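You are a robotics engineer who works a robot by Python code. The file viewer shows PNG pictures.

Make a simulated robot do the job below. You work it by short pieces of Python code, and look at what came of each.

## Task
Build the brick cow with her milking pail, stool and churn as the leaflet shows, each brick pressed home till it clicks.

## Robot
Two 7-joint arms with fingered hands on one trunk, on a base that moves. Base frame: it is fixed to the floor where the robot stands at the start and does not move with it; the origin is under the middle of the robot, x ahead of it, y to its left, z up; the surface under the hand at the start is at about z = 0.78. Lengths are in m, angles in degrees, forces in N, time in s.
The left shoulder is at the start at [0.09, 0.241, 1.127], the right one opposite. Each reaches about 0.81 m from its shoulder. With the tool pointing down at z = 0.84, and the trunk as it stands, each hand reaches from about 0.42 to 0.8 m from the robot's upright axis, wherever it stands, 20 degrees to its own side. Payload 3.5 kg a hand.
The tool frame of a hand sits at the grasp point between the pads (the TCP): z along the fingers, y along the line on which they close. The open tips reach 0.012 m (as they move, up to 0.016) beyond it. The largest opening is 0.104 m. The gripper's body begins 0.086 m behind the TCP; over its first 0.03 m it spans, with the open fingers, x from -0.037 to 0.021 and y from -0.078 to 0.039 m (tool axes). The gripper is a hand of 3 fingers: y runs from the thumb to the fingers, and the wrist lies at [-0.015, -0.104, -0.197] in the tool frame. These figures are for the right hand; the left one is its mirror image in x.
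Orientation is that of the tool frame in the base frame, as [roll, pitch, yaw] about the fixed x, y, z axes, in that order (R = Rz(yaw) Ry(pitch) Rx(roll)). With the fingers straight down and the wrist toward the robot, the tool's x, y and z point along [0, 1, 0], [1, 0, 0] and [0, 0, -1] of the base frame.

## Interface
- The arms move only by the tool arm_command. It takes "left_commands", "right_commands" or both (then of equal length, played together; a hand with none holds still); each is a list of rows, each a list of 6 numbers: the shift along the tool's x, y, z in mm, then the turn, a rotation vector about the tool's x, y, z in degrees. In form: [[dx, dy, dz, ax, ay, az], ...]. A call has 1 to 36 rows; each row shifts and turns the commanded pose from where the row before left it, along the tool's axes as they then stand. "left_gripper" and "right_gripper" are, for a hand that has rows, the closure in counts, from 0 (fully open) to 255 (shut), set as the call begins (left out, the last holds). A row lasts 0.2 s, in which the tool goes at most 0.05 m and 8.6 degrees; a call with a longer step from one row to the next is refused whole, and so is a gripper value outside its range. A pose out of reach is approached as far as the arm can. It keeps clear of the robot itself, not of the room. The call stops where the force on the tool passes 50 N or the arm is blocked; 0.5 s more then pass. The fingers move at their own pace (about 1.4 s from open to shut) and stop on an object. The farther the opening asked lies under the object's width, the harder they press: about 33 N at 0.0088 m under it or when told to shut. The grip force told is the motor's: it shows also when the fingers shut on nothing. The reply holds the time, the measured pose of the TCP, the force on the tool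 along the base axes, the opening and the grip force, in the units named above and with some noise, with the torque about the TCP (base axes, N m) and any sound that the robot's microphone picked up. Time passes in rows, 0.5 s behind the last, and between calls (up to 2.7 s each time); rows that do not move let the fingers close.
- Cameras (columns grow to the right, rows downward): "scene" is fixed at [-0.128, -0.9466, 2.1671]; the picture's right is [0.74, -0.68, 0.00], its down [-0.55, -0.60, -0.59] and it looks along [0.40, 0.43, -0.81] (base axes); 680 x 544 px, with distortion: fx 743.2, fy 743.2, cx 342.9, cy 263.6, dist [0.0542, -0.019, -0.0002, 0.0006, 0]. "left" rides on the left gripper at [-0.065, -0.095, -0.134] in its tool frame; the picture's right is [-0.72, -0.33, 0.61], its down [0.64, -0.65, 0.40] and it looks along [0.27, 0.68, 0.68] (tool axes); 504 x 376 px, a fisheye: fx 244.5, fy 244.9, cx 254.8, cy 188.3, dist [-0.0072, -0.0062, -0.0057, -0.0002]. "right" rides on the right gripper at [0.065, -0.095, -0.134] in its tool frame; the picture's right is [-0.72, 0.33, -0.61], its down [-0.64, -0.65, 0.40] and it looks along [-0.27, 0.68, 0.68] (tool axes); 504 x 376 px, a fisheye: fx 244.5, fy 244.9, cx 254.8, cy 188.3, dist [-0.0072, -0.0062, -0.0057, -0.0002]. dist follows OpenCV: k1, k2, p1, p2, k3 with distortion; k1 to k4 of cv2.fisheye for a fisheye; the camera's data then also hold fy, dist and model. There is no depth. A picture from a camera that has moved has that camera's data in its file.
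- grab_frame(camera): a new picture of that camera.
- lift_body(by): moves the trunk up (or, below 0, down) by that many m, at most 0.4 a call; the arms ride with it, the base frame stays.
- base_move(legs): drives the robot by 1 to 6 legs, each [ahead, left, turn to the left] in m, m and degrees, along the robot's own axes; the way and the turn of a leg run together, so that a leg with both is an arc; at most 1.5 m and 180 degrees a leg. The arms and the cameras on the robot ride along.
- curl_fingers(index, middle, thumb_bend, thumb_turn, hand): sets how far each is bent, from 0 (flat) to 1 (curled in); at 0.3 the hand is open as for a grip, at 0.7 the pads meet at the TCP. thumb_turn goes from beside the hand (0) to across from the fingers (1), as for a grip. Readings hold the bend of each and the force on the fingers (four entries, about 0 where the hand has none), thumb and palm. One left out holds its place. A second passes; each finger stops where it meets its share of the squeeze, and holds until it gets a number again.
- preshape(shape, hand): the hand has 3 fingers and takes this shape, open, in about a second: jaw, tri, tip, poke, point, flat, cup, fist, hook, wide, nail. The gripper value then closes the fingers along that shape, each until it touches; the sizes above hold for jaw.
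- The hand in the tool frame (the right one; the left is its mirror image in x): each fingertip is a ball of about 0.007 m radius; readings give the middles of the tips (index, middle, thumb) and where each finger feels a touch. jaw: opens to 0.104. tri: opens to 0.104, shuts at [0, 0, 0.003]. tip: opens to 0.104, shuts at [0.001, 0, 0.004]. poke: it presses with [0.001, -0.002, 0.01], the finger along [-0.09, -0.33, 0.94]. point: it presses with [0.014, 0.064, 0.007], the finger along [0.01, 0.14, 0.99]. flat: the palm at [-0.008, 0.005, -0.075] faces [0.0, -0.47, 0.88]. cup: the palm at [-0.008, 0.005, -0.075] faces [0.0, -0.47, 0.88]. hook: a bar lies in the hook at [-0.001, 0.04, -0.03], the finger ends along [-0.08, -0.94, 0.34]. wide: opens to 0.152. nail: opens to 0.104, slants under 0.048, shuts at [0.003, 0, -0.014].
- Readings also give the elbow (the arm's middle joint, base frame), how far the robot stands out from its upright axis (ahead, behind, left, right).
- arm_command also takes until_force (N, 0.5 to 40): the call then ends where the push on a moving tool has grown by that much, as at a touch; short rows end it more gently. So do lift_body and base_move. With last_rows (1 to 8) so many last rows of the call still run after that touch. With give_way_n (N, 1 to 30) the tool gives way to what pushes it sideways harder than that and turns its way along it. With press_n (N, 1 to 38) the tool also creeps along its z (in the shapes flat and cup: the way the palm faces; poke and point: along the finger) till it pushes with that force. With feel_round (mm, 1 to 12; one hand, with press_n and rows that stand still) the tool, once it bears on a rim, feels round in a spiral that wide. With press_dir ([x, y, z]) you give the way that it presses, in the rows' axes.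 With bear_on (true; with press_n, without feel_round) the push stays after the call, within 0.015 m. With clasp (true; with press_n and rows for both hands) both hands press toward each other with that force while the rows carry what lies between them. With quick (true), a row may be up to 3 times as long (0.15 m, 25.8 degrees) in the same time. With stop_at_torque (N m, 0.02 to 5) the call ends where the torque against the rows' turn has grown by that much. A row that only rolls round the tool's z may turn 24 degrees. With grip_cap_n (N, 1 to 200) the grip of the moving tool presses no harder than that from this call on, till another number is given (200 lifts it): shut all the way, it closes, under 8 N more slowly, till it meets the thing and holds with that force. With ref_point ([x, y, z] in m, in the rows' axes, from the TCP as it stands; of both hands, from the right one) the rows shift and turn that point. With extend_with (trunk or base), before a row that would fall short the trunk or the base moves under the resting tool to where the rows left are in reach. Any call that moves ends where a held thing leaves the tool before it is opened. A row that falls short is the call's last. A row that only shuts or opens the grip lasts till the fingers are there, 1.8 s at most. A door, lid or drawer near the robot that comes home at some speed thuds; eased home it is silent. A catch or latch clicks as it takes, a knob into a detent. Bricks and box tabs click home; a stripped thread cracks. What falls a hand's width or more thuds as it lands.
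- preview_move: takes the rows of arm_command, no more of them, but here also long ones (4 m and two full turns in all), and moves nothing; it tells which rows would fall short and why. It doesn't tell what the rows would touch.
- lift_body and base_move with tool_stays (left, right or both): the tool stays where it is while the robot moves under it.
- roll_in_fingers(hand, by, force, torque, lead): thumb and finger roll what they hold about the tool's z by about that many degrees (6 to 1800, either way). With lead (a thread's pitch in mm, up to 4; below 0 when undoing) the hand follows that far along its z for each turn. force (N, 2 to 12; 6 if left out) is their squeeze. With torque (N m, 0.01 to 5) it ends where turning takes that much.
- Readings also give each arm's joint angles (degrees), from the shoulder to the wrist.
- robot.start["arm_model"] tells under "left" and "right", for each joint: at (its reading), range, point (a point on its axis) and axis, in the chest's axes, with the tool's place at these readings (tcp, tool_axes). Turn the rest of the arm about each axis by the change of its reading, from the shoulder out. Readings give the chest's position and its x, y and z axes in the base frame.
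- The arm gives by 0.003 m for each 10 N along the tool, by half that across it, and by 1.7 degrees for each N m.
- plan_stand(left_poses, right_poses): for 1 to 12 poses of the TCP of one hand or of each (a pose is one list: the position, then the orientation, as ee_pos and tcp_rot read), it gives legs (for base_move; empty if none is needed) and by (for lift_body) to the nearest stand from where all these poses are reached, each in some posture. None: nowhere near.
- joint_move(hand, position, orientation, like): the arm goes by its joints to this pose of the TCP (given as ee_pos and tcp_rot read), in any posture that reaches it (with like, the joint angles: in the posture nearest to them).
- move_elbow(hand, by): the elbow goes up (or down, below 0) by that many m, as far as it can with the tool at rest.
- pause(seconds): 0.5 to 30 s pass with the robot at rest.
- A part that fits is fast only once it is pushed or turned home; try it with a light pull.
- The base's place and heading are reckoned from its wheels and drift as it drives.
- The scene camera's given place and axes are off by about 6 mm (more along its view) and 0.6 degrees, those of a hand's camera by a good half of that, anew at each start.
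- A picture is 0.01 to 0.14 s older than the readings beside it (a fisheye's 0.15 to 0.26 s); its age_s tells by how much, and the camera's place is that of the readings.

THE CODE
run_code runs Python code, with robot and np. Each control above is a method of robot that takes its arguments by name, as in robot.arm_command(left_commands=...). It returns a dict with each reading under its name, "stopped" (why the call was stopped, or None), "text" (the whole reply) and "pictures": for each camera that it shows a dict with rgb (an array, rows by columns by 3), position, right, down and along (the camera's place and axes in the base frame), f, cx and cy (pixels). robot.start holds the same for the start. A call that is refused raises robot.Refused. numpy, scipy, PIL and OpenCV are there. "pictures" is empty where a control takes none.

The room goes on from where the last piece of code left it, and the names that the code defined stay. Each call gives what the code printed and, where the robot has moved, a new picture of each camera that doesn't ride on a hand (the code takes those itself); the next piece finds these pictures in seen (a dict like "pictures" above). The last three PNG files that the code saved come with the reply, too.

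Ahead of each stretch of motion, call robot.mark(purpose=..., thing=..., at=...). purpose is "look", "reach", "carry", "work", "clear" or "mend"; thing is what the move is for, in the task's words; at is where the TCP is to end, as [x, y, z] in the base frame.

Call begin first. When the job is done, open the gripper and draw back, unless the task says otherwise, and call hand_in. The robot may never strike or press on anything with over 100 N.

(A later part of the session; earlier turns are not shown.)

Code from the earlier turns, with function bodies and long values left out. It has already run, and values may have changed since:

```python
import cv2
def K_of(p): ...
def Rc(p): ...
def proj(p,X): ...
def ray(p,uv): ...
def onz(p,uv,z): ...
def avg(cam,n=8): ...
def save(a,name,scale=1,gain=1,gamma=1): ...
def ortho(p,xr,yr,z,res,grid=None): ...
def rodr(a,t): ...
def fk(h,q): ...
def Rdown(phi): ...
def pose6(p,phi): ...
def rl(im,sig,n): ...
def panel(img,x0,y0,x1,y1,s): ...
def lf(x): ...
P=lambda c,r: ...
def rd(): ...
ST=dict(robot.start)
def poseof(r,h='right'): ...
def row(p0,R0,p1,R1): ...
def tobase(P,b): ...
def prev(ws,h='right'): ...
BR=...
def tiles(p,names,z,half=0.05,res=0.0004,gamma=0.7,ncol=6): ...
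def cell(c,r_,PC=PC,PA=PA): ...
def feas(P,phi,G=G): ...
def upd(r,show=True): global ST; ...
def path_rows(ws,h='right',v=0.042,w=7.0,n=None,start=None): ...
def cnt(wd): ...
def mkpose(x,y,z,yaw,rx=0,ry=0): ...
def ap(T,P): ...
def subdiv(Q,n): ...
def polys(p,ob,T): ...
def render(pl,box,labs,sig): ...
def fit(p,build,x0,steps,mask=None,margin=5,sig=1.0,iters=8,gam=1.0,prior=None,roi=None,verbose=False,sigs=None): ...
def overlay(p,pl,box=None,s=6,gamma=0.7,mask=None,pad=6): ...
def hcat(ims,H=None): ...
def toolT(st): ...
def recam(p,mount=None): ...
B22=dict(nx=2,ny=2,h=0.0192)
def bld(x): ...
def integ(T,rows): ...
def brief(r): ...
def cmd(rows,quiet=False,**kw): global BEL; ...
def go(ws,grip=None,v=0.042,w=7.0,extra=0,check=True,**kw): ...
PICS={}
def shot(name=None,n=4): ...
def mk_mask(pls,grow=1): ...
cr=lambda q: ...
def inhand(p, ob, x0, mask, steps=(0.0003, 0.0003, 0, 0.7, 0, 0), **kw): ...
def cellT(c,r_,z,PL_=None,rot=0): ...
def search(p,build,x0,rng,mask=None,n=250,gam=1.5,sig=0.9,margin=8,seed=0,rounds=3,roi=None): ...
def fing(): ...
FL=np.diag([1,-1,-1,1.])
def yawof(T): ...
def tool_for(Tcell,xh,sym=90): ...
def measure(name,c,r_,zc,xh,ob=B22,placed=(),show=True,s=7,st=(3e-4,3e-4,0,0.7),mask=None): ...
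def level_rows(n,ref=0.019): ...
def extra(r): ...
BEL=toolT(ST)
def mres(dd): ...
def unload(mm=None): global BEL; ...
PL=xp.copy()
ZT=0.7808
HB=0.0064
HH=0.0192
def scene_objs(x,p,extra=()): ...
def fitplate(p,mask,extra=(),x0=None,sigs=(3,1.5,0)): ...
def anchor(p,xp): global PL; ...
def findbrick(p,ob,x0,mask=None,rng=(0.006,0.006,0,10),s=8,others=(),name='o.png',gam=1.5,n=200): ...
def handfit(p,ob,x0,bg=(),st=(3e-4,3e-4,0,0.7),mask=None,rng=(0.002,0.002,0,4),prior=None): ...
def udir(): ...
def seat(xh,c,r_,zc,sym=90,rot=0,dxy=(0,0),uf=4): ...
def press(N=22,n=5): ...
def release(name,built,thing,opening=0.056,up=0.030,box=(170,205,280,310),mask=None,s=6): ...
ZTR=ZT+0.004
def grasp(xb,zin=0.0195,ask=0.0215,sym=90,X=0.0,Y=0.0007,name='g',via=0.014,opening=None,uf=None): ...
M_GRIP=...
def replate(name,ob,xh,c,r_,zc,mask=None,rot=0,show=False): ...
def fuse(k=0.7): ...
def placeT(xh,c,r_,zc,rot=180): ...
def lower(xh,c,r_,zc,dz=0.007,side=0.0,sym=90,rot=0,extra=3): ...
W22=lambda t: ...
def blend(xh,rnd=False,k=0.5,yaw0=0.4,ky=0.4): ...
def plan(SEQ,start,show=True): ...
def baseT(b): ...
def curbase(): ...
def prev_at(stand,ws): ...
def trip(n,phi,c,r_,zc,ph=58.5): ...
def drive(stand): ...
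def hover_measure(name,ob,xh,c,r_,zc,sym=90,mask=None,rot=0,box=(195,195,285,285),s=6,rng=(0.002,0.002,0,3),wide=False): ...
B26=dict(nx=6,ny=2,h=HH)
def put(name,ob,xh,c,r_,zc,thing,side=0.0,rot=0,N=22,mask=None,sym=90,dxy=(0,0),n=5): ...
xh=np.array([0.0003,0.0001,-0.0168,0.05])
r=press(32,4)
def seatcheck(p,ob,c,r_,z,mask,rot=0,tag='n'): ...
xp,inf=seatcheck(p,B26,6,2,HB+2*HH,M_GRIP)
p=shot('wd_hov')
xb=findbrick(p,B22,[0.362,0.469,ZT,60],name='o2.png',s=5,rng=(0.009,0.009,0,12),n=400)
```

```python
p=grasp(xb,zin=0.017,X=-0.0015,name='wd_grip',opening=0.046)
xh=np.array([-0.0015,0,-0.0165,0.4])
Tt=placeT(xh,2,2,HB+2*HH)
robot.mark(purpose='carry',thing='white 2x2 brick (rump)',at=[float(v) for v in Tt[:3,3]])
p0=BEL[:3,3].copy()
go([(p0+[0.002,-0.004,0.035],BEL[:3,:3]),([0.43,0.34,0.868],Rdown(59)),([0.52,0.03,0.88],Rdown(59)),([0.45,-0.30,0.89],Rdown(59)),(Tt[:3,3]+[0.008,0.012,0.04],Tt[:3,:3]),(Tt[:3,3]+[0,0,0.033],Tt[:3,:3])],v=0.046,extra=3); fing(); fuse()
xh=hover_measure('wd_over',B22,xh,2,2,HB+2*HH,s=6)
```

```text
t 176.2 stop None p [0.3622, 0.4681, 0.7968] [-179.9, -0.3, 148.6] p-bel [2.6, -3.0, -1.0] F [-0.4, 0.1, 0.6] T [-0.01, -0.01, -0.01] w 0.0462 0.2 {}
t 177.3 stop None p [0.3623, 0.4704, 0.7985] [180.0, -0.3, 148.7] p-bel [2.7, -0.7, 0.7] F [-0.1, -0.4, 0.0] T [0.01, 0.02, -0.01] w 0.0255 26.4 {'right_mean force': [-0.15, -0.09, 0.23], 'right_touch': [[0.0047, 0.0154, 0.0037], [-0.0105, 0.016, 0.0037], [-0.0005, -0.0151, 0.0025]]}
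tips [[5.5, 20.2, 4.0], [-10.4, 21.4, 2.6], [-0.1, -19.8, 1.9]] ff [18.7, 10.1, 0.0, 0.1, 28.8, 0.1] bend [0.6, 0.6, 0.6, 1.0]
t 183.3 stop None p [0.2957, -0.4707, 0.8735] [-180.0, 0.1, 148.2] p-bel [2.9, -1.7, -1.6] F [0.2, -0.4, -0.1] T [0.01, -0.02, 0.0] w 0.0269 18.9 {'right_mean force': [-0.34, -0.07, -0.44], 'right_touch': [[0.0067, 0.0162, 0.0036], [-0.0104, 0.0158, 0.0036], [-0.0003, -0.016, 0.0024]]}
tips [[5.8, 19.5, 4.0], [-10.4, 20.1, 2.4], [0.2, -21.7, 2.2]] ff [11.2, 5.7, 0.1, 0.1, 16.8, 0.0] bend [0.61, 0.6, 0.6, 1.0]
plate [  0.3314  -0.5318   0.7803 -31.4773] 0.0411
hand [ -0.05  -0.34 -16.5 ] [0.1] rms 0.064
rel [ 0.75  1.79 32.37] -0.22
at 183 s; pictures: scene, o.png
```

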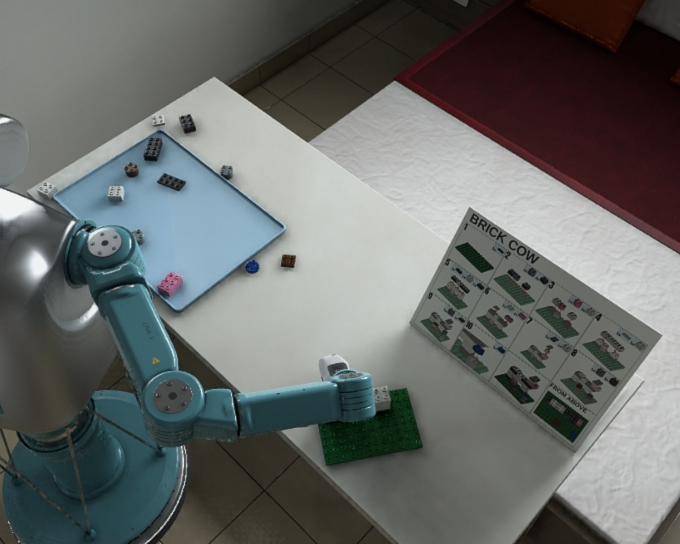

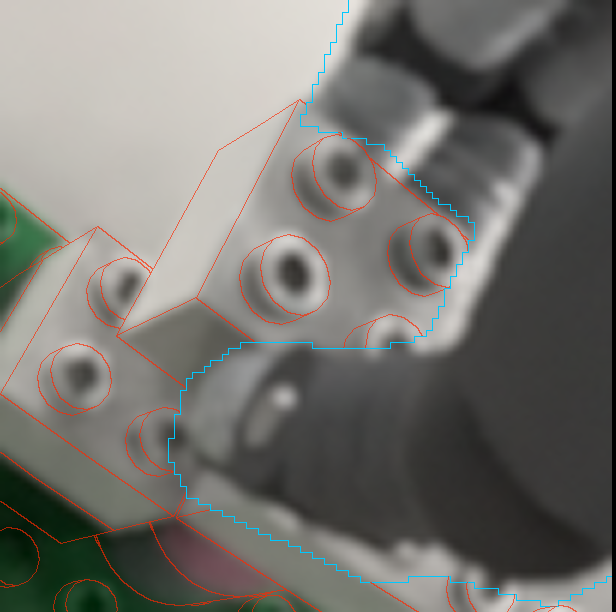

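```python
xh=blend(xh)
r=put('wd_low',B22,xh,2,2,HB+2*HH,'white 2x2 brick (rump)',side=-0.0022)
```

```text
blend [  0.19   0.16 -15.82] 0.22 Yf 0.65
plate [  0.3305  -0.5318   0.78   -31.4253] 0.0347 rel [-0.59  0.58  8.32] -0.05
seat: stopped in row 7 ( h0 8.3 reading dz -2.6 F [-0.1, -0.1, 1.7] heard None
t 188.2 stop None p [0.2944, -0.4707, 0.8403] [179.7, 0.4, 148.1] p-bel [0.8, 0.1, -6.8] F [-1.1, -2.9, 19.0] T [-0.01, 0.01, -0.01] w 0.0279 23.9 {'right_mean force': [-0.24, -1.8, 13.33], 'right_touch': [[0.0058, 0.0152, 0.0025], [-0.0113, 0.0155, 0.0028], [-0.0003, -0.0156, 0.0035]], 'heard': 'click'}
tips [[6.2, 20.1, 2.6], [-11.3, 19.2, 3.6], [0.2, -21.0, 1.8]] ff [14.1, 6.9, 0.1, 0.0, 23.2, 0.0] bend [0.61, 0.61, 0.59, 1.0]
at 188 s; pictures: scene
```

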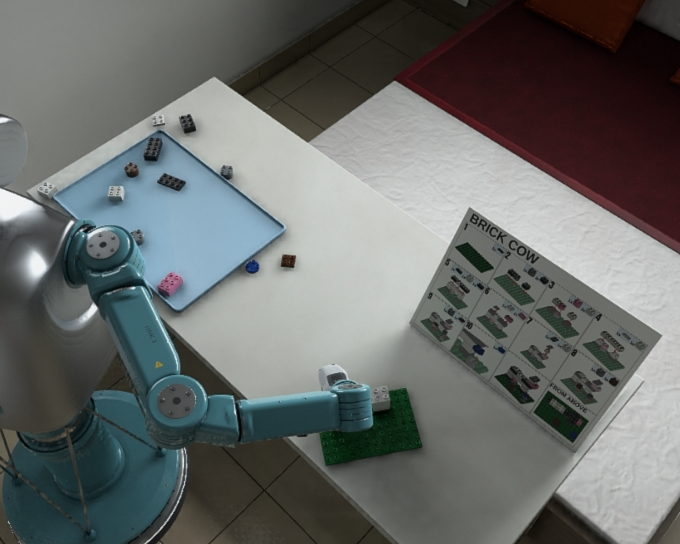

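```python
release('wd_done',(W22('w'),2,2,HB+2*HH,0),'white 2x2 brick (rump)',s=4,up=0.035); BEL[:]=toolT(ST)
fl=ortho(PICS['wd_hov'],(-1.5,0.6),(-0.3,1.6),0.0,0.004,0.5); fl2=ortho(PICS['wd_done'],(-1.5,0.6),(-0.3,1.6),0.0,0.004,0.5)
save(hcat([fl,fl2]),'o2.png')
def pick_ws(n,phi,via=None):
    x,y=BR[n]; return ([via] if via else [])+[([x,y,0.86],phi),([x,y,0.797],phi),([x,y,0.87],phi)]
for stand in [(-0.08,0.08,60),(-0.08,0.08,50),(-0.08,0.12,45),(-0.1,0.03,60)]:
    print(stand); v=ap(baseT(stand),[0.48,-0.4,0.88]).tolist()
    for n,phi in [('b3',-20),('b3',70),('we',17),('b4',132),('b4',-48),('wp',65),('wp',-25)]:
        print('  ',n,phi,prev_at(stand,pick_ws(n,phi,(v,(phi+stand[2]+25)/2)))[:120])
```

```text
t 189.1 stop None p [0.2943, -0.4708, 0.8421] [-179.9, -0.3, 148.2] p-bel [-0.0, -0.1, -6.2] F [1.2, 0.0, 5.2] T [0.02, -0.02, 0.0] w 0.0269 19.8 {'right_touch': [[0.0059, 0.016, 0.0024], [-0.0105, 0.016, 0.0033], [0.0, -0.0154, 0.0032]]}
t 191.9 stop None p [0.2928, -0.4703, 0.8751] [-179.8, -0.4, 148.2] p-bel [-1.7, 0.5, -2.0] F [0.9, -0.2, 0.0] T [-0.03, 0.0, 0.0] w 0.0542 0.0 {}
plate [  0.331   -0.5308   0.7823 -31.5957] 0.0435
off [0.23 0.16 0.  ] -0.7
off [0.   0.   0.34] 0.0
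(-0.08, 0.08, 60)
   b3 -20 right hand would fall short: row 1, 2, 3, 4 (row 1: joint 2, 5 at its end (1 is at the shoulder); short by 0.093 m and 1
   b3 70 every row is in reach
   we 17 every row is in reach
   b4 132 every row is in reach
   b4 -48 right hand would fall short: row 1, 2, 3, 4 (row 1: joint 2, 5 at its end (1 is at the shoulder); short by 0.129 m and 1
   wp 65 every row is in reach
   wp -25 right hand would fall short: row 1, 2, 3, 4 (row 1: joint 2, 5 at its end (1 is at the shoulder); short by 0.099 m and 1
(-0.08, 0.08, 50)
   b3 -20 right hand would fall short: row 1, 2, 3, 4 (row 1: joint 2, 5 at its end (1 is at the shoulder); short by 0.075 m and 8
   b3 70 every row is in reach
   we 17 every row is in reach
   b4 132 every row is in reach
   b4 -48 right hand would fall short: row 1, 2, 3, 4 (row 1: joint 2, 5 at its end (1 is at the shoulder); short by 0.117 m and 1
   wp 65 every row is in reach
   wp -25 right hand would fall short: row 1, 2, 3, 4 (row 1: joint 2, 5 at its end (1 is at the shoulder); short by 0.085 m and 9
(-0.08, 0.12, 45)
   b3 -20 every row is in reach
   b3 70 every row is in reach
   we 17 every row is in reach
   b4 132 every row is in reach
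   b4 -48 right hand would fall short: row 1, 2, 3, 4 (row 1: joint 2, 5 at its end (1 is at the shoulder); short by 0.111 m and 1
   wp 65 every row is in reach
   wp -25 right hand would fall short: row 1, 2, 3, 4 (row 1: joint 2, 5 at its end (1 is at the shoulder); short by 0.075 m and 8
(-0.1, 0.03, 60)
   b3 -20 right hand would fall short: row 1, 2, 3, 4 (row 1: joint 2, 5 at its end (1 is at the shoulder); short by 0.093 m and 1
   b3 70 every row is in reach
   we 17 every row is in reach
   b4 132 every row is in reach
   b4 -48 right hand would fall short: row 1, 2, 3, 4 (row 1: joint 2, 5 at its end (1 is at the shoulder); short by 0.129 m and 1
   wp 65 every row is in reach
   wp -25 right hand would fall short: row 1, 2, 3, 4 (row 1: joint 2, 5 at its end (1 is at the shoulder); short by 0.099 m and 1
at 192 s; pictures: scene, o.png, o2.png
```

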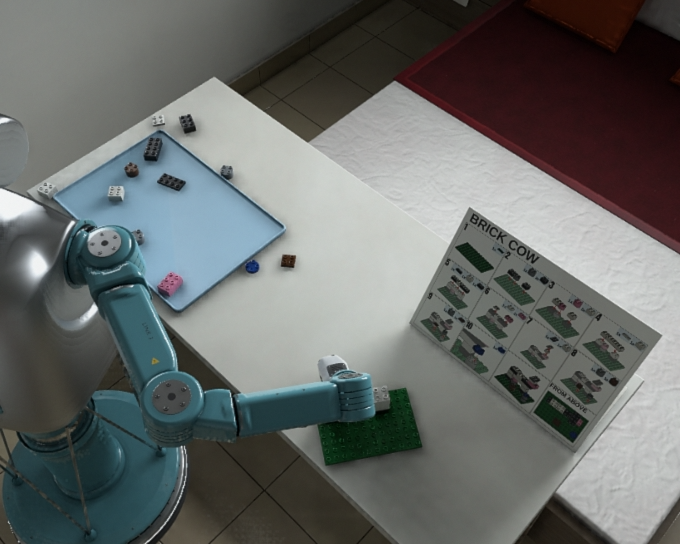

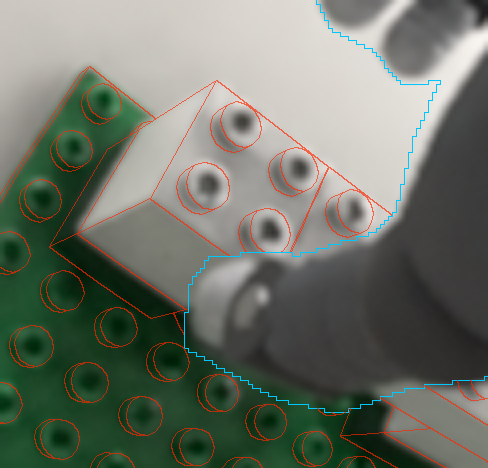

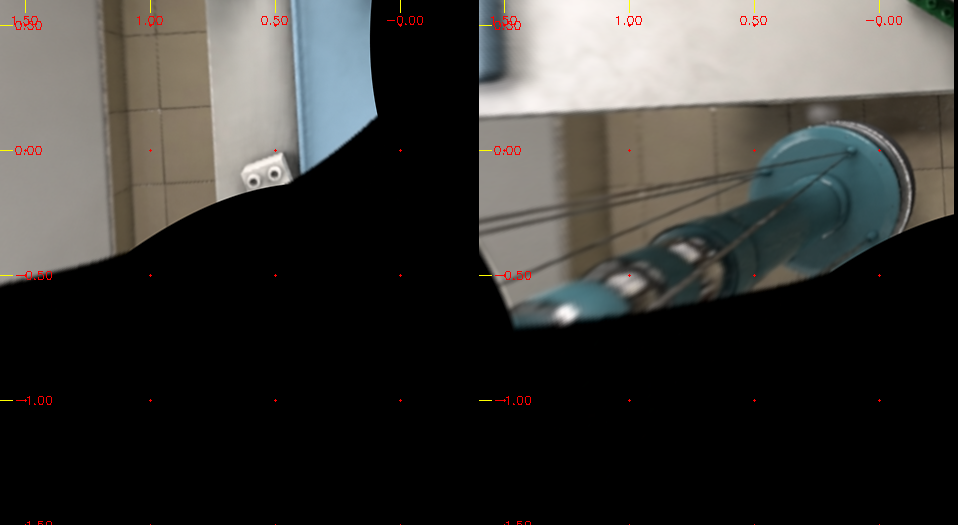

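```python
def via_for(stand,phi,z=0.885,xy=(0.46,-0.40),rel=None):
    return (ap(baseT(stand),[xy[0],xy[1],z]).tolist(),(phi+stand[2]+25)/2 if rel is None else stand[2]+rel)
ok={}
for stand in [(-0.08,0.16,40),(-0.08,0.2,35),(-0.08,0.15,45)]:
    ok[stand]=[prev_at(stand,[via_for(stand,-20,rel=0)]+[([0.571+dx,0.398+dy,z],-20+da) for z in (0.85,0.797,0.87)])[:5] for dx,dy,da in [(0,0,0),(0.012,0.012,-5),(0.012,0.012,5)]]
print(ok)
stand=(-0.08,0.2,35); assert all(o=='every' for o in ok[stand])
B23=dict(nx=3,ny=2,h=HH)
robot.mark(purpose='reach',thing='black 2x3 brick (back)',at=[0.571,0.398,0.798])
drive(stand)
v,ph=via_for(stand,-20,rel=0)
go([(v,Rdown(ph)),([0.565,0.33,0.868],Rdown(-14)),([0.571,0.398,0.84],Rdown(-20))],v=0.046,extra=3); fuse()
p=shot('b3_hov'); xb=findbrick(p,B23,[0.571,0.399,ZT,70],name='o2.png',s=5,rng=(0.009,0.009,0,8),n=400); print(ST['right_joint angles'])
```

```text
{(-0.08, 0.16, 40): ['every', 'every', 'every'], (-0.08, 0.2, 35): ['every', 'every', 'every'], (-0.08, 0.15, 45): ['every', 'every', 'every']}
base [-0.0816, 0.202, 35.0] None t 193.8 tool [0.3207, -0.294, 0.8758] [-179.9, -0.4, 148.9] 0.0542
t 198.7 stop None p [0.5704, 0.3969, 0.8379] [-179.9, 0.2, 70.0] p-bel [-0.6, -1.1, -2.1] F [-0.9, 0.1, -0.5] T [0.0, 0.0, 0.0] w 0.0542 0.1 {'right_mean force': [0.32, 0.22, -0.11]}
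brick [ 0.5758  0.3971  0.7808 69.622 ] rms 0.0263 sd [0.     0.     0.     0.0762]
[89.5, 22.4, -87.9, 72.2, 44.8, -94.4, 105.3]
at 199 s; pictures: scene, o2.png
```

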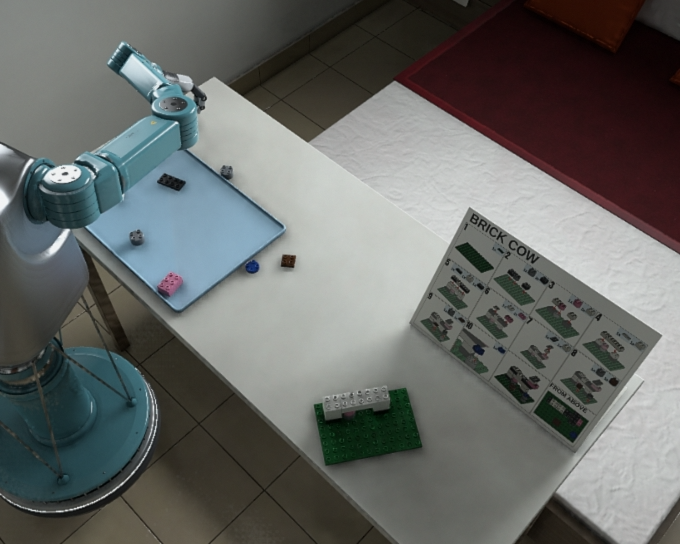

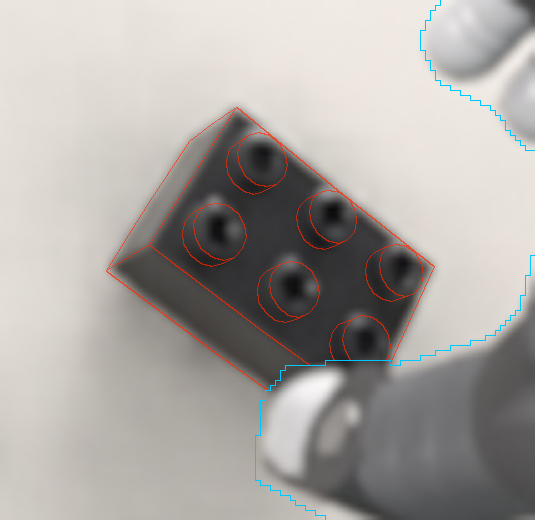

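```python
p=grasp(xb,zin=0.017,sym=180,name='b3_grip')
xh=np.array([0,0,-0.0165,0.4]); L4=HB+3*HH
Tt=placeT(xh,2.5,2,L4)
robot.mark(purpose='carry',thing='black 2x3 brick (back)',at=[float(v) for v in Tt[:3,3]])
p0=BEL[:3,3].copy()
go([(p0+[0,-0.003,0.03],BEL[:3,:3]),([0.55,0.22,0.875],Rdown(15)),([0.53,0.05,0.89],Rdown(45))],v=0.046); fing()
drive((-0.1,0.02,22))
go([(Tt[:3,3]+[0.03,0.04,0.036],Tt[:3,:3]),(Tt[:3,3]+[0,0,0.018],Tt[:3,:3])],extra=3); fing(); fuse()
xh=hover_measure('b3_over',B23,xh,2.5,2,L4,box=(180,185,290,290),s=5,wide=True)
```

```text
t 200.2 stop None p [0.577, 0.398, 0.7981] [179.9, -0.4, 69.4] p-bel [0.6, 1.1, 0.3] F [0.2, -0.4, 0.9] T [0.02, -0.01, -0.04] w 0.0542 0.0 {}
t 201.5 stop None p [0.5766, 0.3983, 0.7982] [179.9, -0.4, 69.4] p-bel [0.2, 1.4, 0.4] F [0.0, -0.5, 0.0] T [-0.02, -0.02, -0.01] w 0.0246 23.7 {'right_mean force': [-0.22, -0.07, -0.02], 'right_touch': [[0.0061, 0.0165, 0.0048], [-0.0116, 0.0162, 0.0034], [0.0, -0.0145, 0.0025]]}
tips [[5.2, 20.7, 3.3], [-12.4, 19.9, 2.6], [0.2, -21.1, 3.5]] ff [18.0, 9.2, 0.1, 0.0, 27.1, 0.0] bend [0.6, 0.6, 0.59, 1.0]
t 204.5 stop None p [0.5308, 0.0474, 0.8888] [179.8, -0.1, 134.8] p-bel [0.8, -2.6, -1.2] F [0.8, 0.4, -0.5] T [-0.02, 0.02, 0.02] w 0.0258 15.4 {'right_touch': [[0.0054, 0.0146, 0.0038], [-0.0115, 0.0156, 0.0039], [-0.0004, -0.0163, 0.0025]]}
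tips [[5.8, 21.4, 3.6], [-10.9, 19.9, 3.7], [-0.1, -21.5, 2.8]] ff [8.4, 4.7, 0.0, 0.0, 13.1, 0.1] bend [0.6, 0.6, 0.6, 1.0]
base [-0.0995, 0.0214, 21.6] None t 206.3 tool [0.4585, -0.2699, 0.8884] [179.8, -0.1, 121.5] 0.0259
t 208.5 stop None p [0.3033, -0.4742, 0.8796] [179.8, 0.0, 148.0] p-bel [3.2, 0.0, 0.3] F [-0.3, -1.4, 0.1] T [-0.01, -0.03, 0.02] w 0.0259 16.8 {'right_mean force': [0.18, -0.38, -0.06], 'right_touch': [[0.0066, 0.015, 0.0042], [-0.0102, 0.0161, 0.0035], [0.0003, -0.0163, 0.0035]]}
tips [[5.8, 21.4, 3.6], [-10.9, 19.9, 3.7], [-0.1, -21.5, 2.8]] ff [10.3, 5.9, 0.1, 0.0, 16.2, 0.1] bend [0.6, 0.6, 0.6, 1.0]
plate [  0.3314  -0.5322   0.7803 -31.7622] 0.0364
hand [ -0.65   0.49 -16.5 ] [0.55] rms 0.042
rel [ 1.42  1.62 18.68] 0.31
at 209 s; pictures: scene, o.png
```

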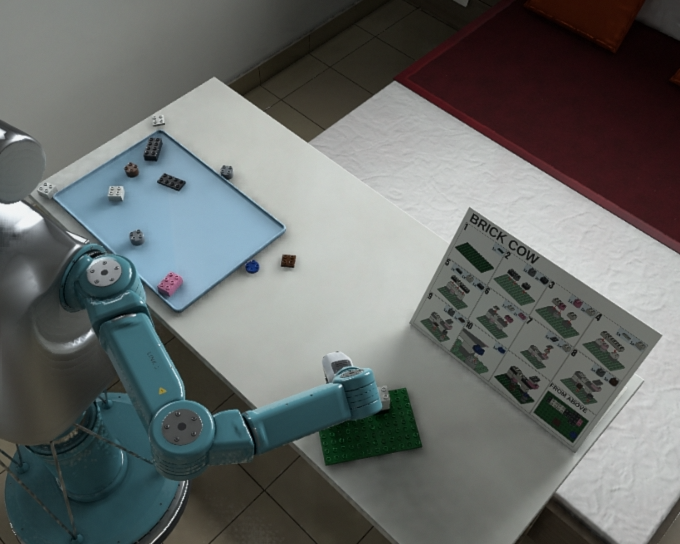

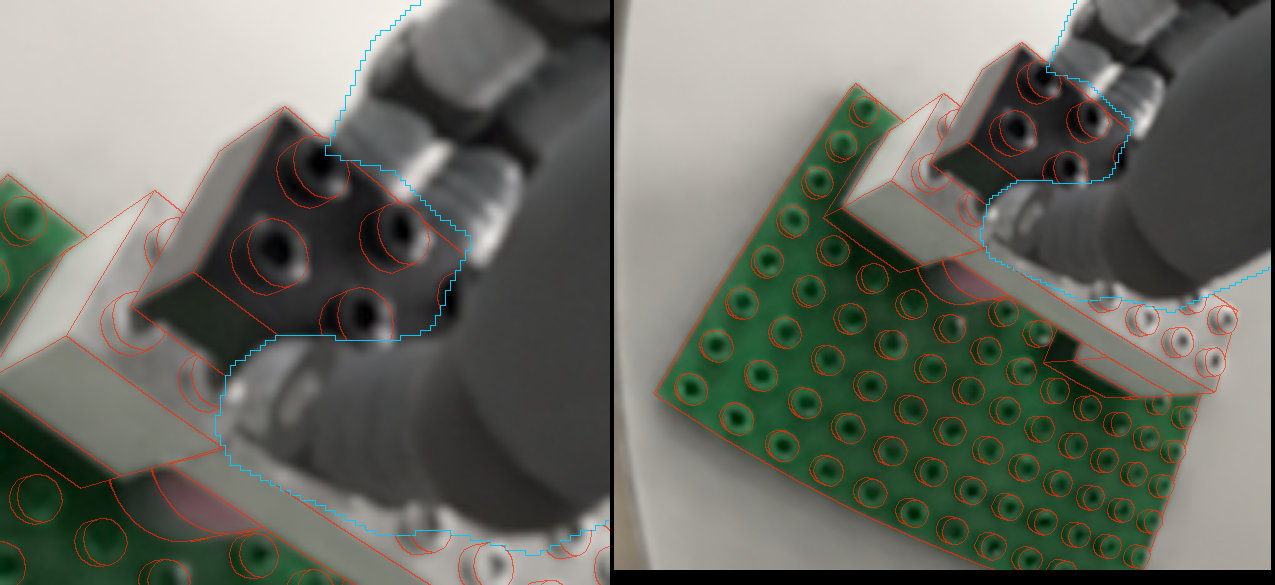

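```python
xh=blend(xh)
r=put('b3_low',B23,xh,2.5,2,L4,'black 2x3 brick (back)',sym=180,N=30,n=8)
```

```text
blend [ -0.7    0.39 -16.63] 0.49 Yf 0.3
plate [  0.3319  -0.5317   0.7807 -31.8143] 0.0356 rel [-0.22 -0.82  7.56] 0.05
seat: stopped in row 7 ( h0 7.6 reading dz -4.7 F [0.6, 0.2, 1.3] heard None
t 213.6 stop None p [0.2996, -0.474, 0.8593] [-180.0, 0.6, 147.7] p-bel [0.8, 0.6, -4.7] F [-2.6, -2.7, 30.2] T [-0.03, 0.05, 0.0] w 0.027 21.2 {'right_mean force': [-2.07, -2.6, 20.55], 'right_touch': [[0.0055, 0.0143, 0.0027], [-0.0113, 0.0128, 0.0033], [-0.0006, -0.0167, 0.0028]], 'heard': 'click'}
tips [[6.1, 17.9, 3.3], [-10.8, 19.1, 3.6], [-0.2, -21.4, 2.7]] ff [14.8, 7.9, 0.0, 0.1, 26.6, 0.0] bend [0.62, 0.62, 0.58, 1.0]
at 214 s; pictures: scene
```

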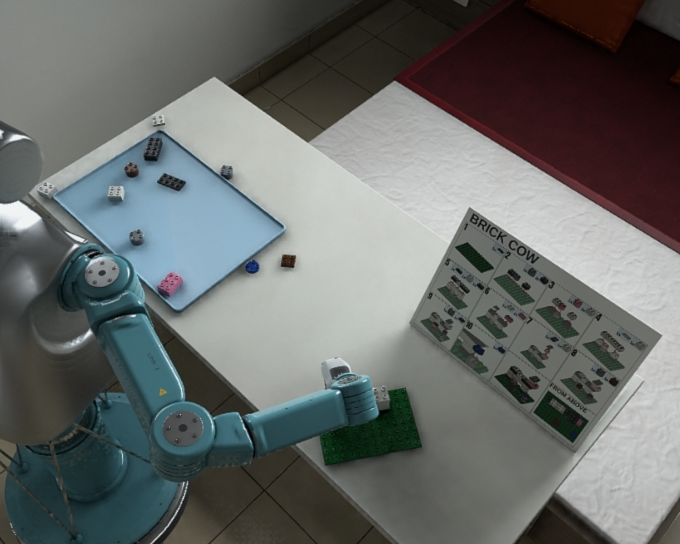

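```python
release('b3_done',({**B23,'tag':'k'},2.5,2,L4,0),'black 2x3 brick (back)',s=4,up=0.03); BEL[:]=toolT(ST)
robot.mark(purpose='reach',thing='white 2x2 brick (back patch)',at=[0.302,0.312,0.802])
go([([0.44,-0.29,0.895],Rdown(56)),([0.47,0.02,0.88],Rdown(52)),([0.35,0.26,0.865],Rdown(48)),([0.303,0.311,0.843],Rdown(47))],v=0.046,extra=3); fuse()
p=shot('wc_hov'); xb=findbrick(p,B22,[0.303,0.312,ZTR,47],name='o2.png',s=5,rng=(0.009,0.009,0,10),n=400); print(ST['right_joint angles'])
```

```text
t 214.4 stop None p [0.2999, -0.4755, 0.8599] [180.0, 0.2, 147.8] p-bel [0.4, -1.6, -12.1] F [0.5, 0.1, 3.2] T [0.02, -0.02, -0.01] w 0.0255 16.8 {'right_touch': [[0.006, 0.014, 0.0041], [-0.012, 0.0143, 0.0025], [-0.0003, -0.0174, 0.0035]]}
t 217.4 stop None p [0.2975, -0.4725, 0.8887] [-179.9, 0.2, 147.8] p-bel [-2.3, 2.9, -1.2] F [0.0, -0.5, 0.4] T [-0.02, 0.03, 0.0] w 0.0543 0.1 {}
plate [  0.329   -0.5301   0.7819 -31.6017] 0.0345
off [-0.08  0.11  0.  ] -0.6
off [0.   0.   0.16] 0.0
t 222.5 stop None p [0.3058, 0.3075, 0.8441] [-179.8, -0.2, 137.2] p-bel [2.8, -3.5, 1.1] F [0.7, 0.2, 1.0] T [0.01, 0.0, 0.01] w 0.0543 0.1 {'right_mean force': [0.14, 0.62, -0.27]}
brick [ 0.3032  0.3091  0.7848 48.5817] rms 0.0645 sd [1.000e-04 1.000e-04 0.000e+00 2.349e-01]
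[88.7, 1.4, -92.5, 94.7, 42.2, -75.6, 73.5]
at 223 s; pictures: scene, o.png, o2.png
```

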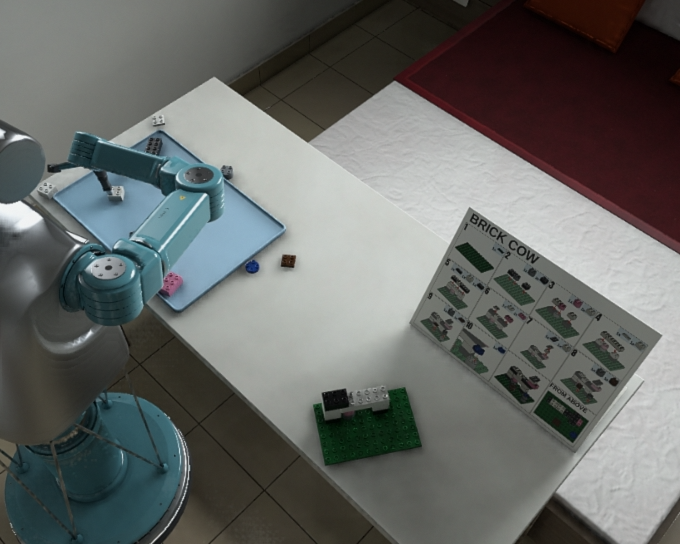

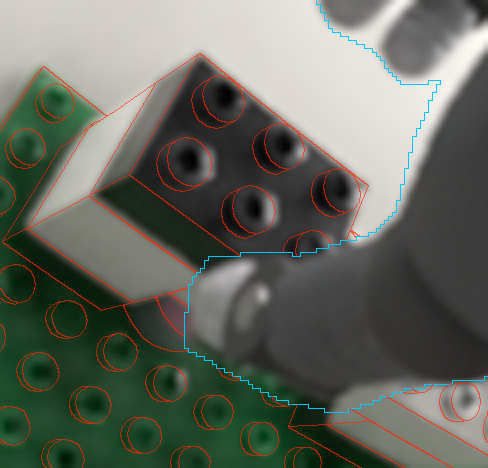

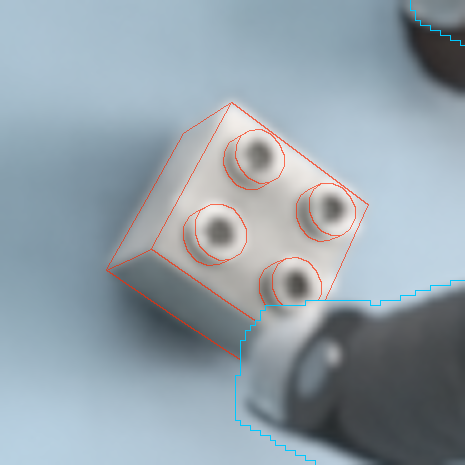

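```python
p=grasp(xb,zin=0.0175,name='wc_grip',opening=0.048)
xh=np.array([0,0,-0.0168,0.4])
Tt=placeT(xh,5,2,L4)
robot.mark(purpose='carry',thing='white 2x2 brick (back patch)',at=[float(v) for v in Tt[:3,3]])
p0=BEL[:3,3].copy()
go([(p0+[0.002,-0.003,0.035],BEL[:3,:3]),([0.39,0.21,0.87],Rdown(50)),([0.47,0.0,0.885],Rdown(53)),([0.44,-0.30,0.905],Rdown(57)),(Tt[:3,3]+[0.008,0.012,0.038],Tt[:3,:3]),(Tt[:3,3]+[0,0,0.033],Tt[:3,:3])],v=0.046,extra=3); fing(); fuse()
xh=hover_measure('wc_over',B22,xh,5,2,L4,s=6)
```

```text
t 223.9 stop None p [0.3055, 0.3099, 0.8005] [179.8, 0.0, 138.3] p-bel [1.8, 0.2, -1.8] F [0.2, 0.0, 0.2] T [-0.01, 0.01, -0.01] w 0.0484 0.1 {}
t 225.2 stop None p [0.3058, 0.3097, 0.8007] [179.8, 0.0, 138.3] p-bel [2.1, 0.0, -1.6] F [-0.8, -0.5, -0.1] T [0.0, 0.02, 0.01] w 0.0251 21.4 {'right_mean force': [0.19, -0.08, 0.03], 'right_touch': [[0.0048, 0.015, 0.0039], [-0.0117, 0.0167, 0.0029], [0.0, -0.0164, 0.0017]]}
tips [[5.0, 19.7, 4.2], [-11.4, 21.1, 3.5], [0.1, -20.4, 1.6]] ff [17.9, 9.0, 0.2, 0.1, 26.8, 0.0] bend [0.6, 0.6, 0.59, 1.0]
t 230.4 stop None p [0.3293, -0.4957, 0.895] [-179.9, -0.1, 147.7] p-bel [-2.9, -1.2, 0.4] F [0.3, 0.7, -0.3] T [0.0, 0.0, -0.01] w 0.0262 18.0 {'right_mean force': [-0.29, -0.08, 0.11], 'right_touch': [[0.0055, 0.0153, 0.0045], [-0.0111, 0.0166, 0.0032], [0.0002, -0.0155, 0.0034]]}
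tips [[5.0, 19.7, 4.2], [-10.9, 19.6, 3.0], [0.4, -20.6, 3.5]] ff [9.9, 5.3, 0.0, 0.1, 15.2, 0.1] bend [0.6, 0.6, 0.59, 1.0]
plate [  0.3312  -0.5314   0.7792 -31.5761] 0.036
hand [ -0.54  -2.25 -16.8 ] [1.02] rms 0.0627
rel [-3.24  0.34 34.84] 0.29
at 230 s; pictures: scene, o.png
```

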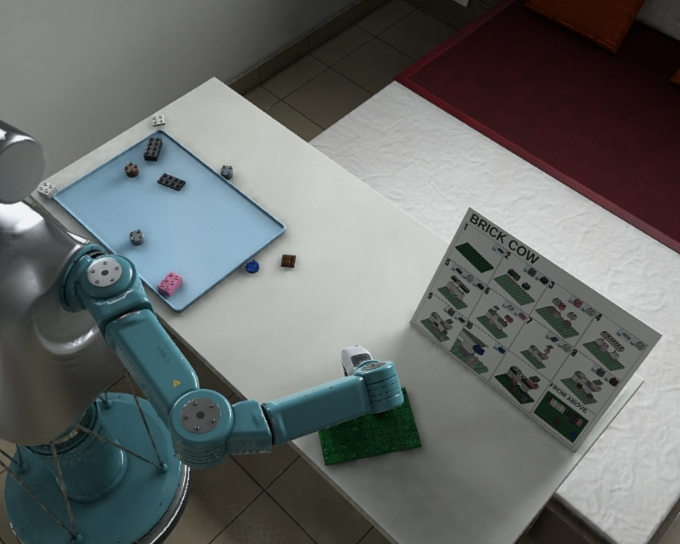

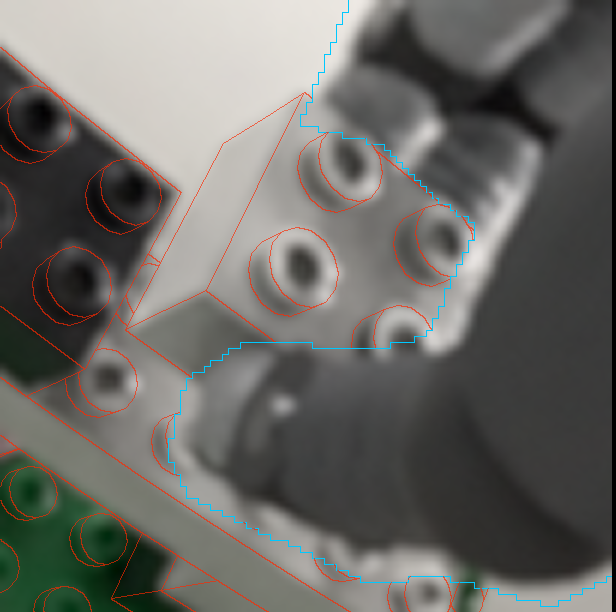

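```python
xh=blend(xh)
r=put('wc_low',B22,xh,5,2,L4,'white 2x2 brick (back patch)',side=0.0022)
```

```text
blend [  0.1   -0.93 -14.97] 0.77 Yf 0.38
plate [  0.3322  -0.532    0.7823 -31.5322] 0.0321 rel [0.17 0.07 5.96] -0.04
seat: stopped in row 6 ( h0 6.0 reading dz -3.6 F [0.8, 0.4, 0.3] heard None
t 234.8 stop None p [0.3327, -0.4953, 0.8567] [179.7, 0.5, 147.3] p-bel [0.0, 0.8, -5.2] F [-1.7, -3.9, 21.3] T [-0.04, 0.04, -0.01] w 0.0272 20.5 {'right_mean force': [-1.5, -2.36, 11.95], 'right_touch': [[0.0057, 0.0134, 0.0039], [-0.0117, 0.0154, 0.0031], [-0.0005, -0.0169, 0.0019]], 'heard': 'click'}
tips [[6.2, 17.7, 4.6], [-11.3, 20.1, 3.1], [0.7, -22.4, 2.1]] ff [13.3, 5.5, 0.0, 0.0, 22.9, 0.0] bend [0.62, 0.61, 0.58, 1.0]
at 235 s; pictures: scene
```

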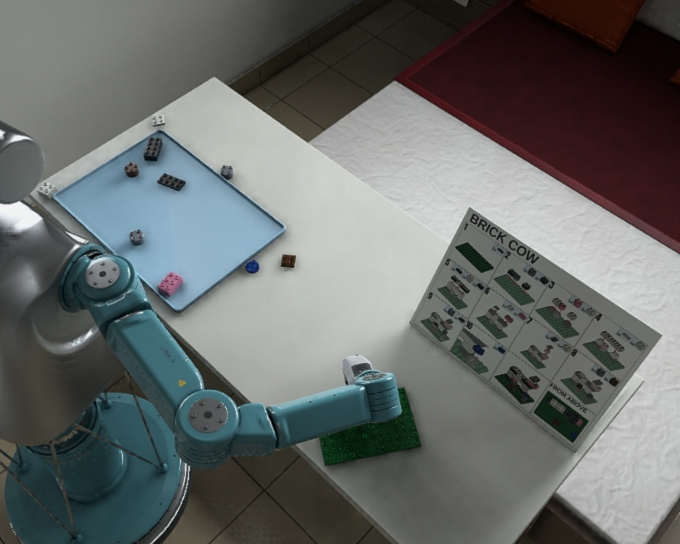

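```python
release('wc_done',(W22('w'),5,2,L4,0),'white 2x2 brick (back patch)',s=4,up=0.03); BEL[:]=toolT(ST)
L5=L4+HH
def tgt(c,r_,z,ph=58.5):
    t=cellT(c,r_,z)[:3,3]; return [([t[0],t[1],t[2]+0.055],ph),([t[0],t[1],t[2]+0.003],ph),([t[0],t[1],t[2]+0.05],ph)]
for stand in [(-0.15,0,20),(-0.13,-0.04,20),(-0.15,-0.06,25),(-0.14,-0.05,10),(-0.12,0,0)]:
    ws=tgt(7.5,2,L4)+[([0.38,-0.22,0.89],85)]+pick_ws('p3',106)+[([0.38,-0.22,0.9],85)]+tgt(9,2,L5)
    print(stand,prev_at(stand,ws)[:130])
for stand in [(-0.08,0.08,50),(-0.09,0.05,48),(-0.1,0.02,50)]:
    print(stand,prev_at(stand,[via_for(stand,132,xy=(0.5,-0.35))]+pick_ws('b4',132)+[([0.462,0.387,0.797],136)])[:130])
```

```text
t 235.5 stop None p [0.3336, -0.4957, 0.8593] [179.9, 0.2, 147.5] p-bel [1.0, -0.4, -6.3] F [-0.4, -1.1, 3.8] T [0.06, -0.01, -0.01] w 0.0262 19.2 {'right_touch': [[0.0063, 0.0147, 0.0043], [-0.0114, 0.0156, 0.0033], [-0.0002, -0.0168, 0.0025]]}
t 238.0 stop None p [0.333, -0.4952, 0.8886] [180.0, 0.3, 147.6] p-bel [-0.5, 0.5, -0.7] F [0.2, 0.3, 0.0] T [0.01, 0.01, 0.01] w 0.0551 0.0 {}
plate [  0.3299  -0.5311   0.7823 -31.1415] 0.0264
off [-0.03  0.14  0.  ] 0.5
off [0.   0.   0.08] 0.0
(-0.15, 0, 20) every row is in reach
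(-0.13, -0.04, 20) every row is in reach
(-0.15, -0.06, 25) every row is in reach
(-0.14, -0.05, 10) every row is in reach
(-0.12, 0, 0) every row is in reach
(-0.08, 0.08, 50) every row is in reach
(-0.09, 0.05, 48) every row is in reach
(-0.1, 0.02, 50) every row is in reach
at 238 s; pictures: scene, o.png
```

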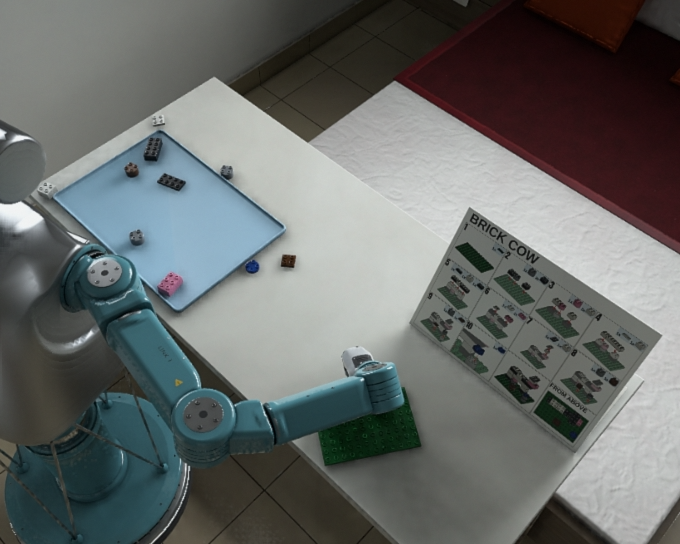

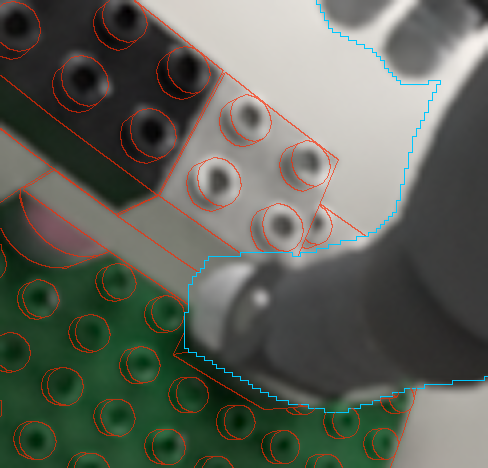

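```python
B24=dict(nx=4,ny=2,h=HH)
def in_now(stand,P_,phi):
    """the pose that becomes (P_,phi) once the base has driven to stand"""
    Mv=baseT(curbase())@np.linalg.inv(baseT(stand)); return ap(Mv,np.array(P_,float)),Mv[:3,:3]@Rdown(phi)
stand=(-0.09,0.05,48)
robot.mark(purpose='reach',thing='black 2x4 brick (shoulder)',at=[0.446,0.372,0.802])
go([(BEL[:3,3]+[0.03,0.04,0.02],Rdown(60)),([0.50,-0.2,0.9],Rdown(82)),in_now(stand,[0.446,0.372,0.875],132)],v=0.046)
drive(stand)
go([([0.447,0.372,0.843],Rdown(132))],v=0.025,extra=3); fuse()
p=shot('b4_hov'); xb=findbrick(p,B24,[0.452,0.376,ZTR,42],name='o2.png',s=5,rng=(0.007,0.007,0,6),n=400); print(ST['right_joint angles'])
save(ortho(p,(0.39,0.53),(0.31,0.45),0.793,0.0003,0.02),'o3.png')
```

```text
t 241.7 stop None p [0.5233, 0.0695, 0.8762] [179.6, 0.0, -164.3] p-bel [-2.1, 0.0, 1.2] F [0.2, 0.4, 0.9] T [0.0, -0.01, -0.01] w 0.0551 0.1 {}
base [-0.0911, 0.0521, 48.4] None t 243.7 tool [0.4431, 0.3725, 0.8756] [179.7, 0.1, -137.7] 0.0552
t 244.9 stop None p [0.4468, 0.3744, 0.8422] [180.0, -0.1, -138.0] p-bel [-0.2, 2.4, -0.8] F [0.3, 0.5, -0.3] T [0.0, 0.01, 0.0] w 0.0552 0.1 {'right_mean force': [0.15, 0.4, -0.2]}
brick [ 0.4542  0.3745  0.7848 39.607 ] rms 0.0441 sd [1.000e-04 1.000e-04 0.000e+00 2.974e-01]
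[92.8, 36.7, -91.3, 64.8, 120.4, -62.6, -66.2]
at 245 s; pictures: scene, o2.png, o3.png
```

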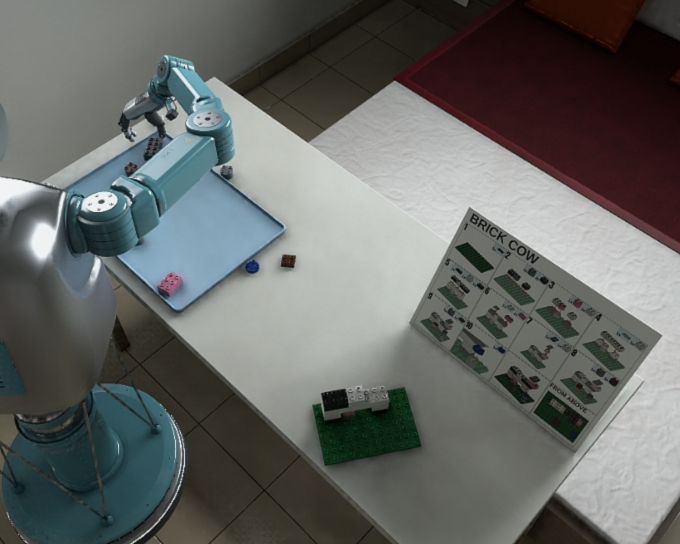

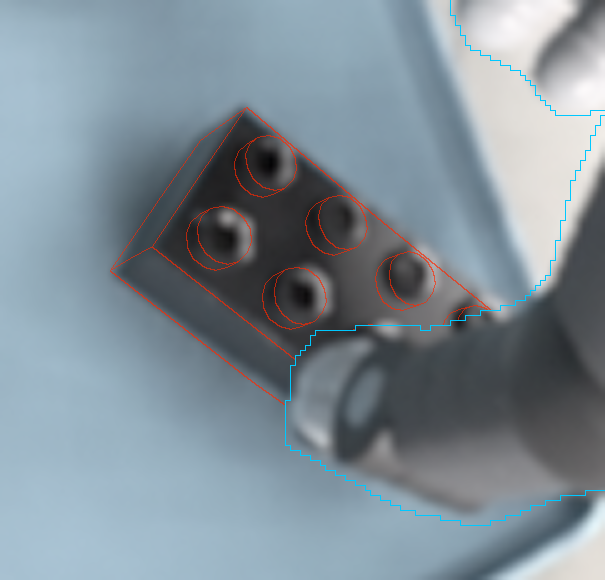

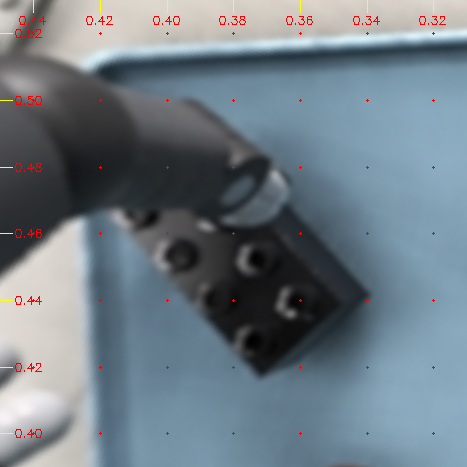

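```python
xb[3]=40.3
p=grasp(xb,zin=0.018,X=-0.008,sym=180,name='b4_grip',opening=0.046)
xh=np.array([-0.008,0,-0.0168,0.4])
Tt=placeT(xh,8,2,L4)
robot.mark(purpose='carry',thing='black 2x4 brick (shoulder)',at=[float(v) for v in Tt[:3,3]])
stand=(-0.13,-0.04,20)
p0=BEL[:3,3].copy()
go([(p0+[0.001,-0.003,0.035],BEL[:3,:3]),([0.50,0.25,0.885],Rdown(115)),in_now(stand,[0.44,-0.36,0.905],66)],v=0.046); fing()
drive(stand)
go([(Tt[:3,3]+[0.012,0.02,0.04],Tt[:3,:3]),(Tt[:3,3]+[0,0,0.033],Tt[:3,:3])],extra=3); fing(); fuse()
xh=hover_measure('b4_over',B24,xh,8,2,L4,box=(180,185,290,290),s=5,wide=True,rng=(0.003,0.002,0,3))
```

```text
t 246.3 stop None p [0.4483, 0.3704, 0.8041] [179.9, -0.1, -139.6] p-bel [0.6, 0.6, 1.3] F [1.4, 0.1, 0.1] T [0.01, 0.0, -0.01] w 0.0463 0.0 {}
t 247.4 stop None p [0.4483, 0.3702, 0.804] [180.0, -0.1, -139.6] p-bel [0.6, 0.4, 1.2] F [0.3, -0.4, -0.6] T [0.01, 0.0, 0.0] w 0.026 29.7 {'right_mean force': [0.02, -0.04, -0.32], 'right_touch': [[0.0064, 0.017, 0.0031], [-0.0102, 0.0168, 0.0027], [-0.0001, -0.0158, 0.0021]]}
tips [[6.0, 20.0, 3.1], [-11.6, 21.0, 2.4], [0.0, -19.3, 2.4]] ff [18.3, 9.3, 0.1, 0.0, 27.6, 0.1] bend [0.6, 0.6, 0.59, 1.0]
t 250.1 stop None p [0.5618, 0.041, 0.904] [179.8, 0.1, -175.4] p-bel [-0.7, -0.8, -1.0] F [0.2, 0.3, 0.4] T [-0.02, 0.02, -0.02] w 0.0275 21.2 {'right_touch': [[0.0058, 0.0159, 0.0023], [-0.0125, 0.0158, 0.0028], [0.0008, -0.0152, 0.0017]]}
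tips [[5.8, 20.5, 4.3], [-12.8, 20.9, 3.7], [0.0, -19.3, 2.4]] ff [12.4, 6.6, 0.0, 0.0, 19.0, 0.0] bend [0.6, 0.6, 0.59, 1.0]
base [-0.128, -0.0413, 20.2] None t 252.2 tool [0.4398, -0.3623, 0.9048] [179.8, 0.1, 156.2] 0.0275
t 254.1 stop None p [0.3677, -0.5163, 0.8958] [179.9, 0.0, 148.5] p-bel [0.7, -0.2, 1.2] F [0.9, 0.2, -0.6] T [-0.02, -0.02, 0.01] w 0.0274 20.9 {'right_mean force': [0.03, -0.21, -0.3], 'right_touch': [[0.0048, 0.0157, 0.0029], [-0.0121, 0.0162, 0.0029], [-0.0016, -0.0158, 0.0023]]}
tips [[5.8, 20.5, 4.3], [-12.8, 20.9, 3.7], [-0.4, -19.6, 2.8]] ff [11.8, 6.8, 0.0, 0.1, 18.6, 0.0] bend [0.6, 0.6, 0.59, 1.0]
plate [  0.3292  -0.5327   0.7804 -31.4299] 0.0334
hand [ -8.26  -1.42 -16.8 ] [0.95] rms 0.0373
rel [ 0.38  3.44 34.24] 0.88
at 254 s; pictures: scene, o.png
```

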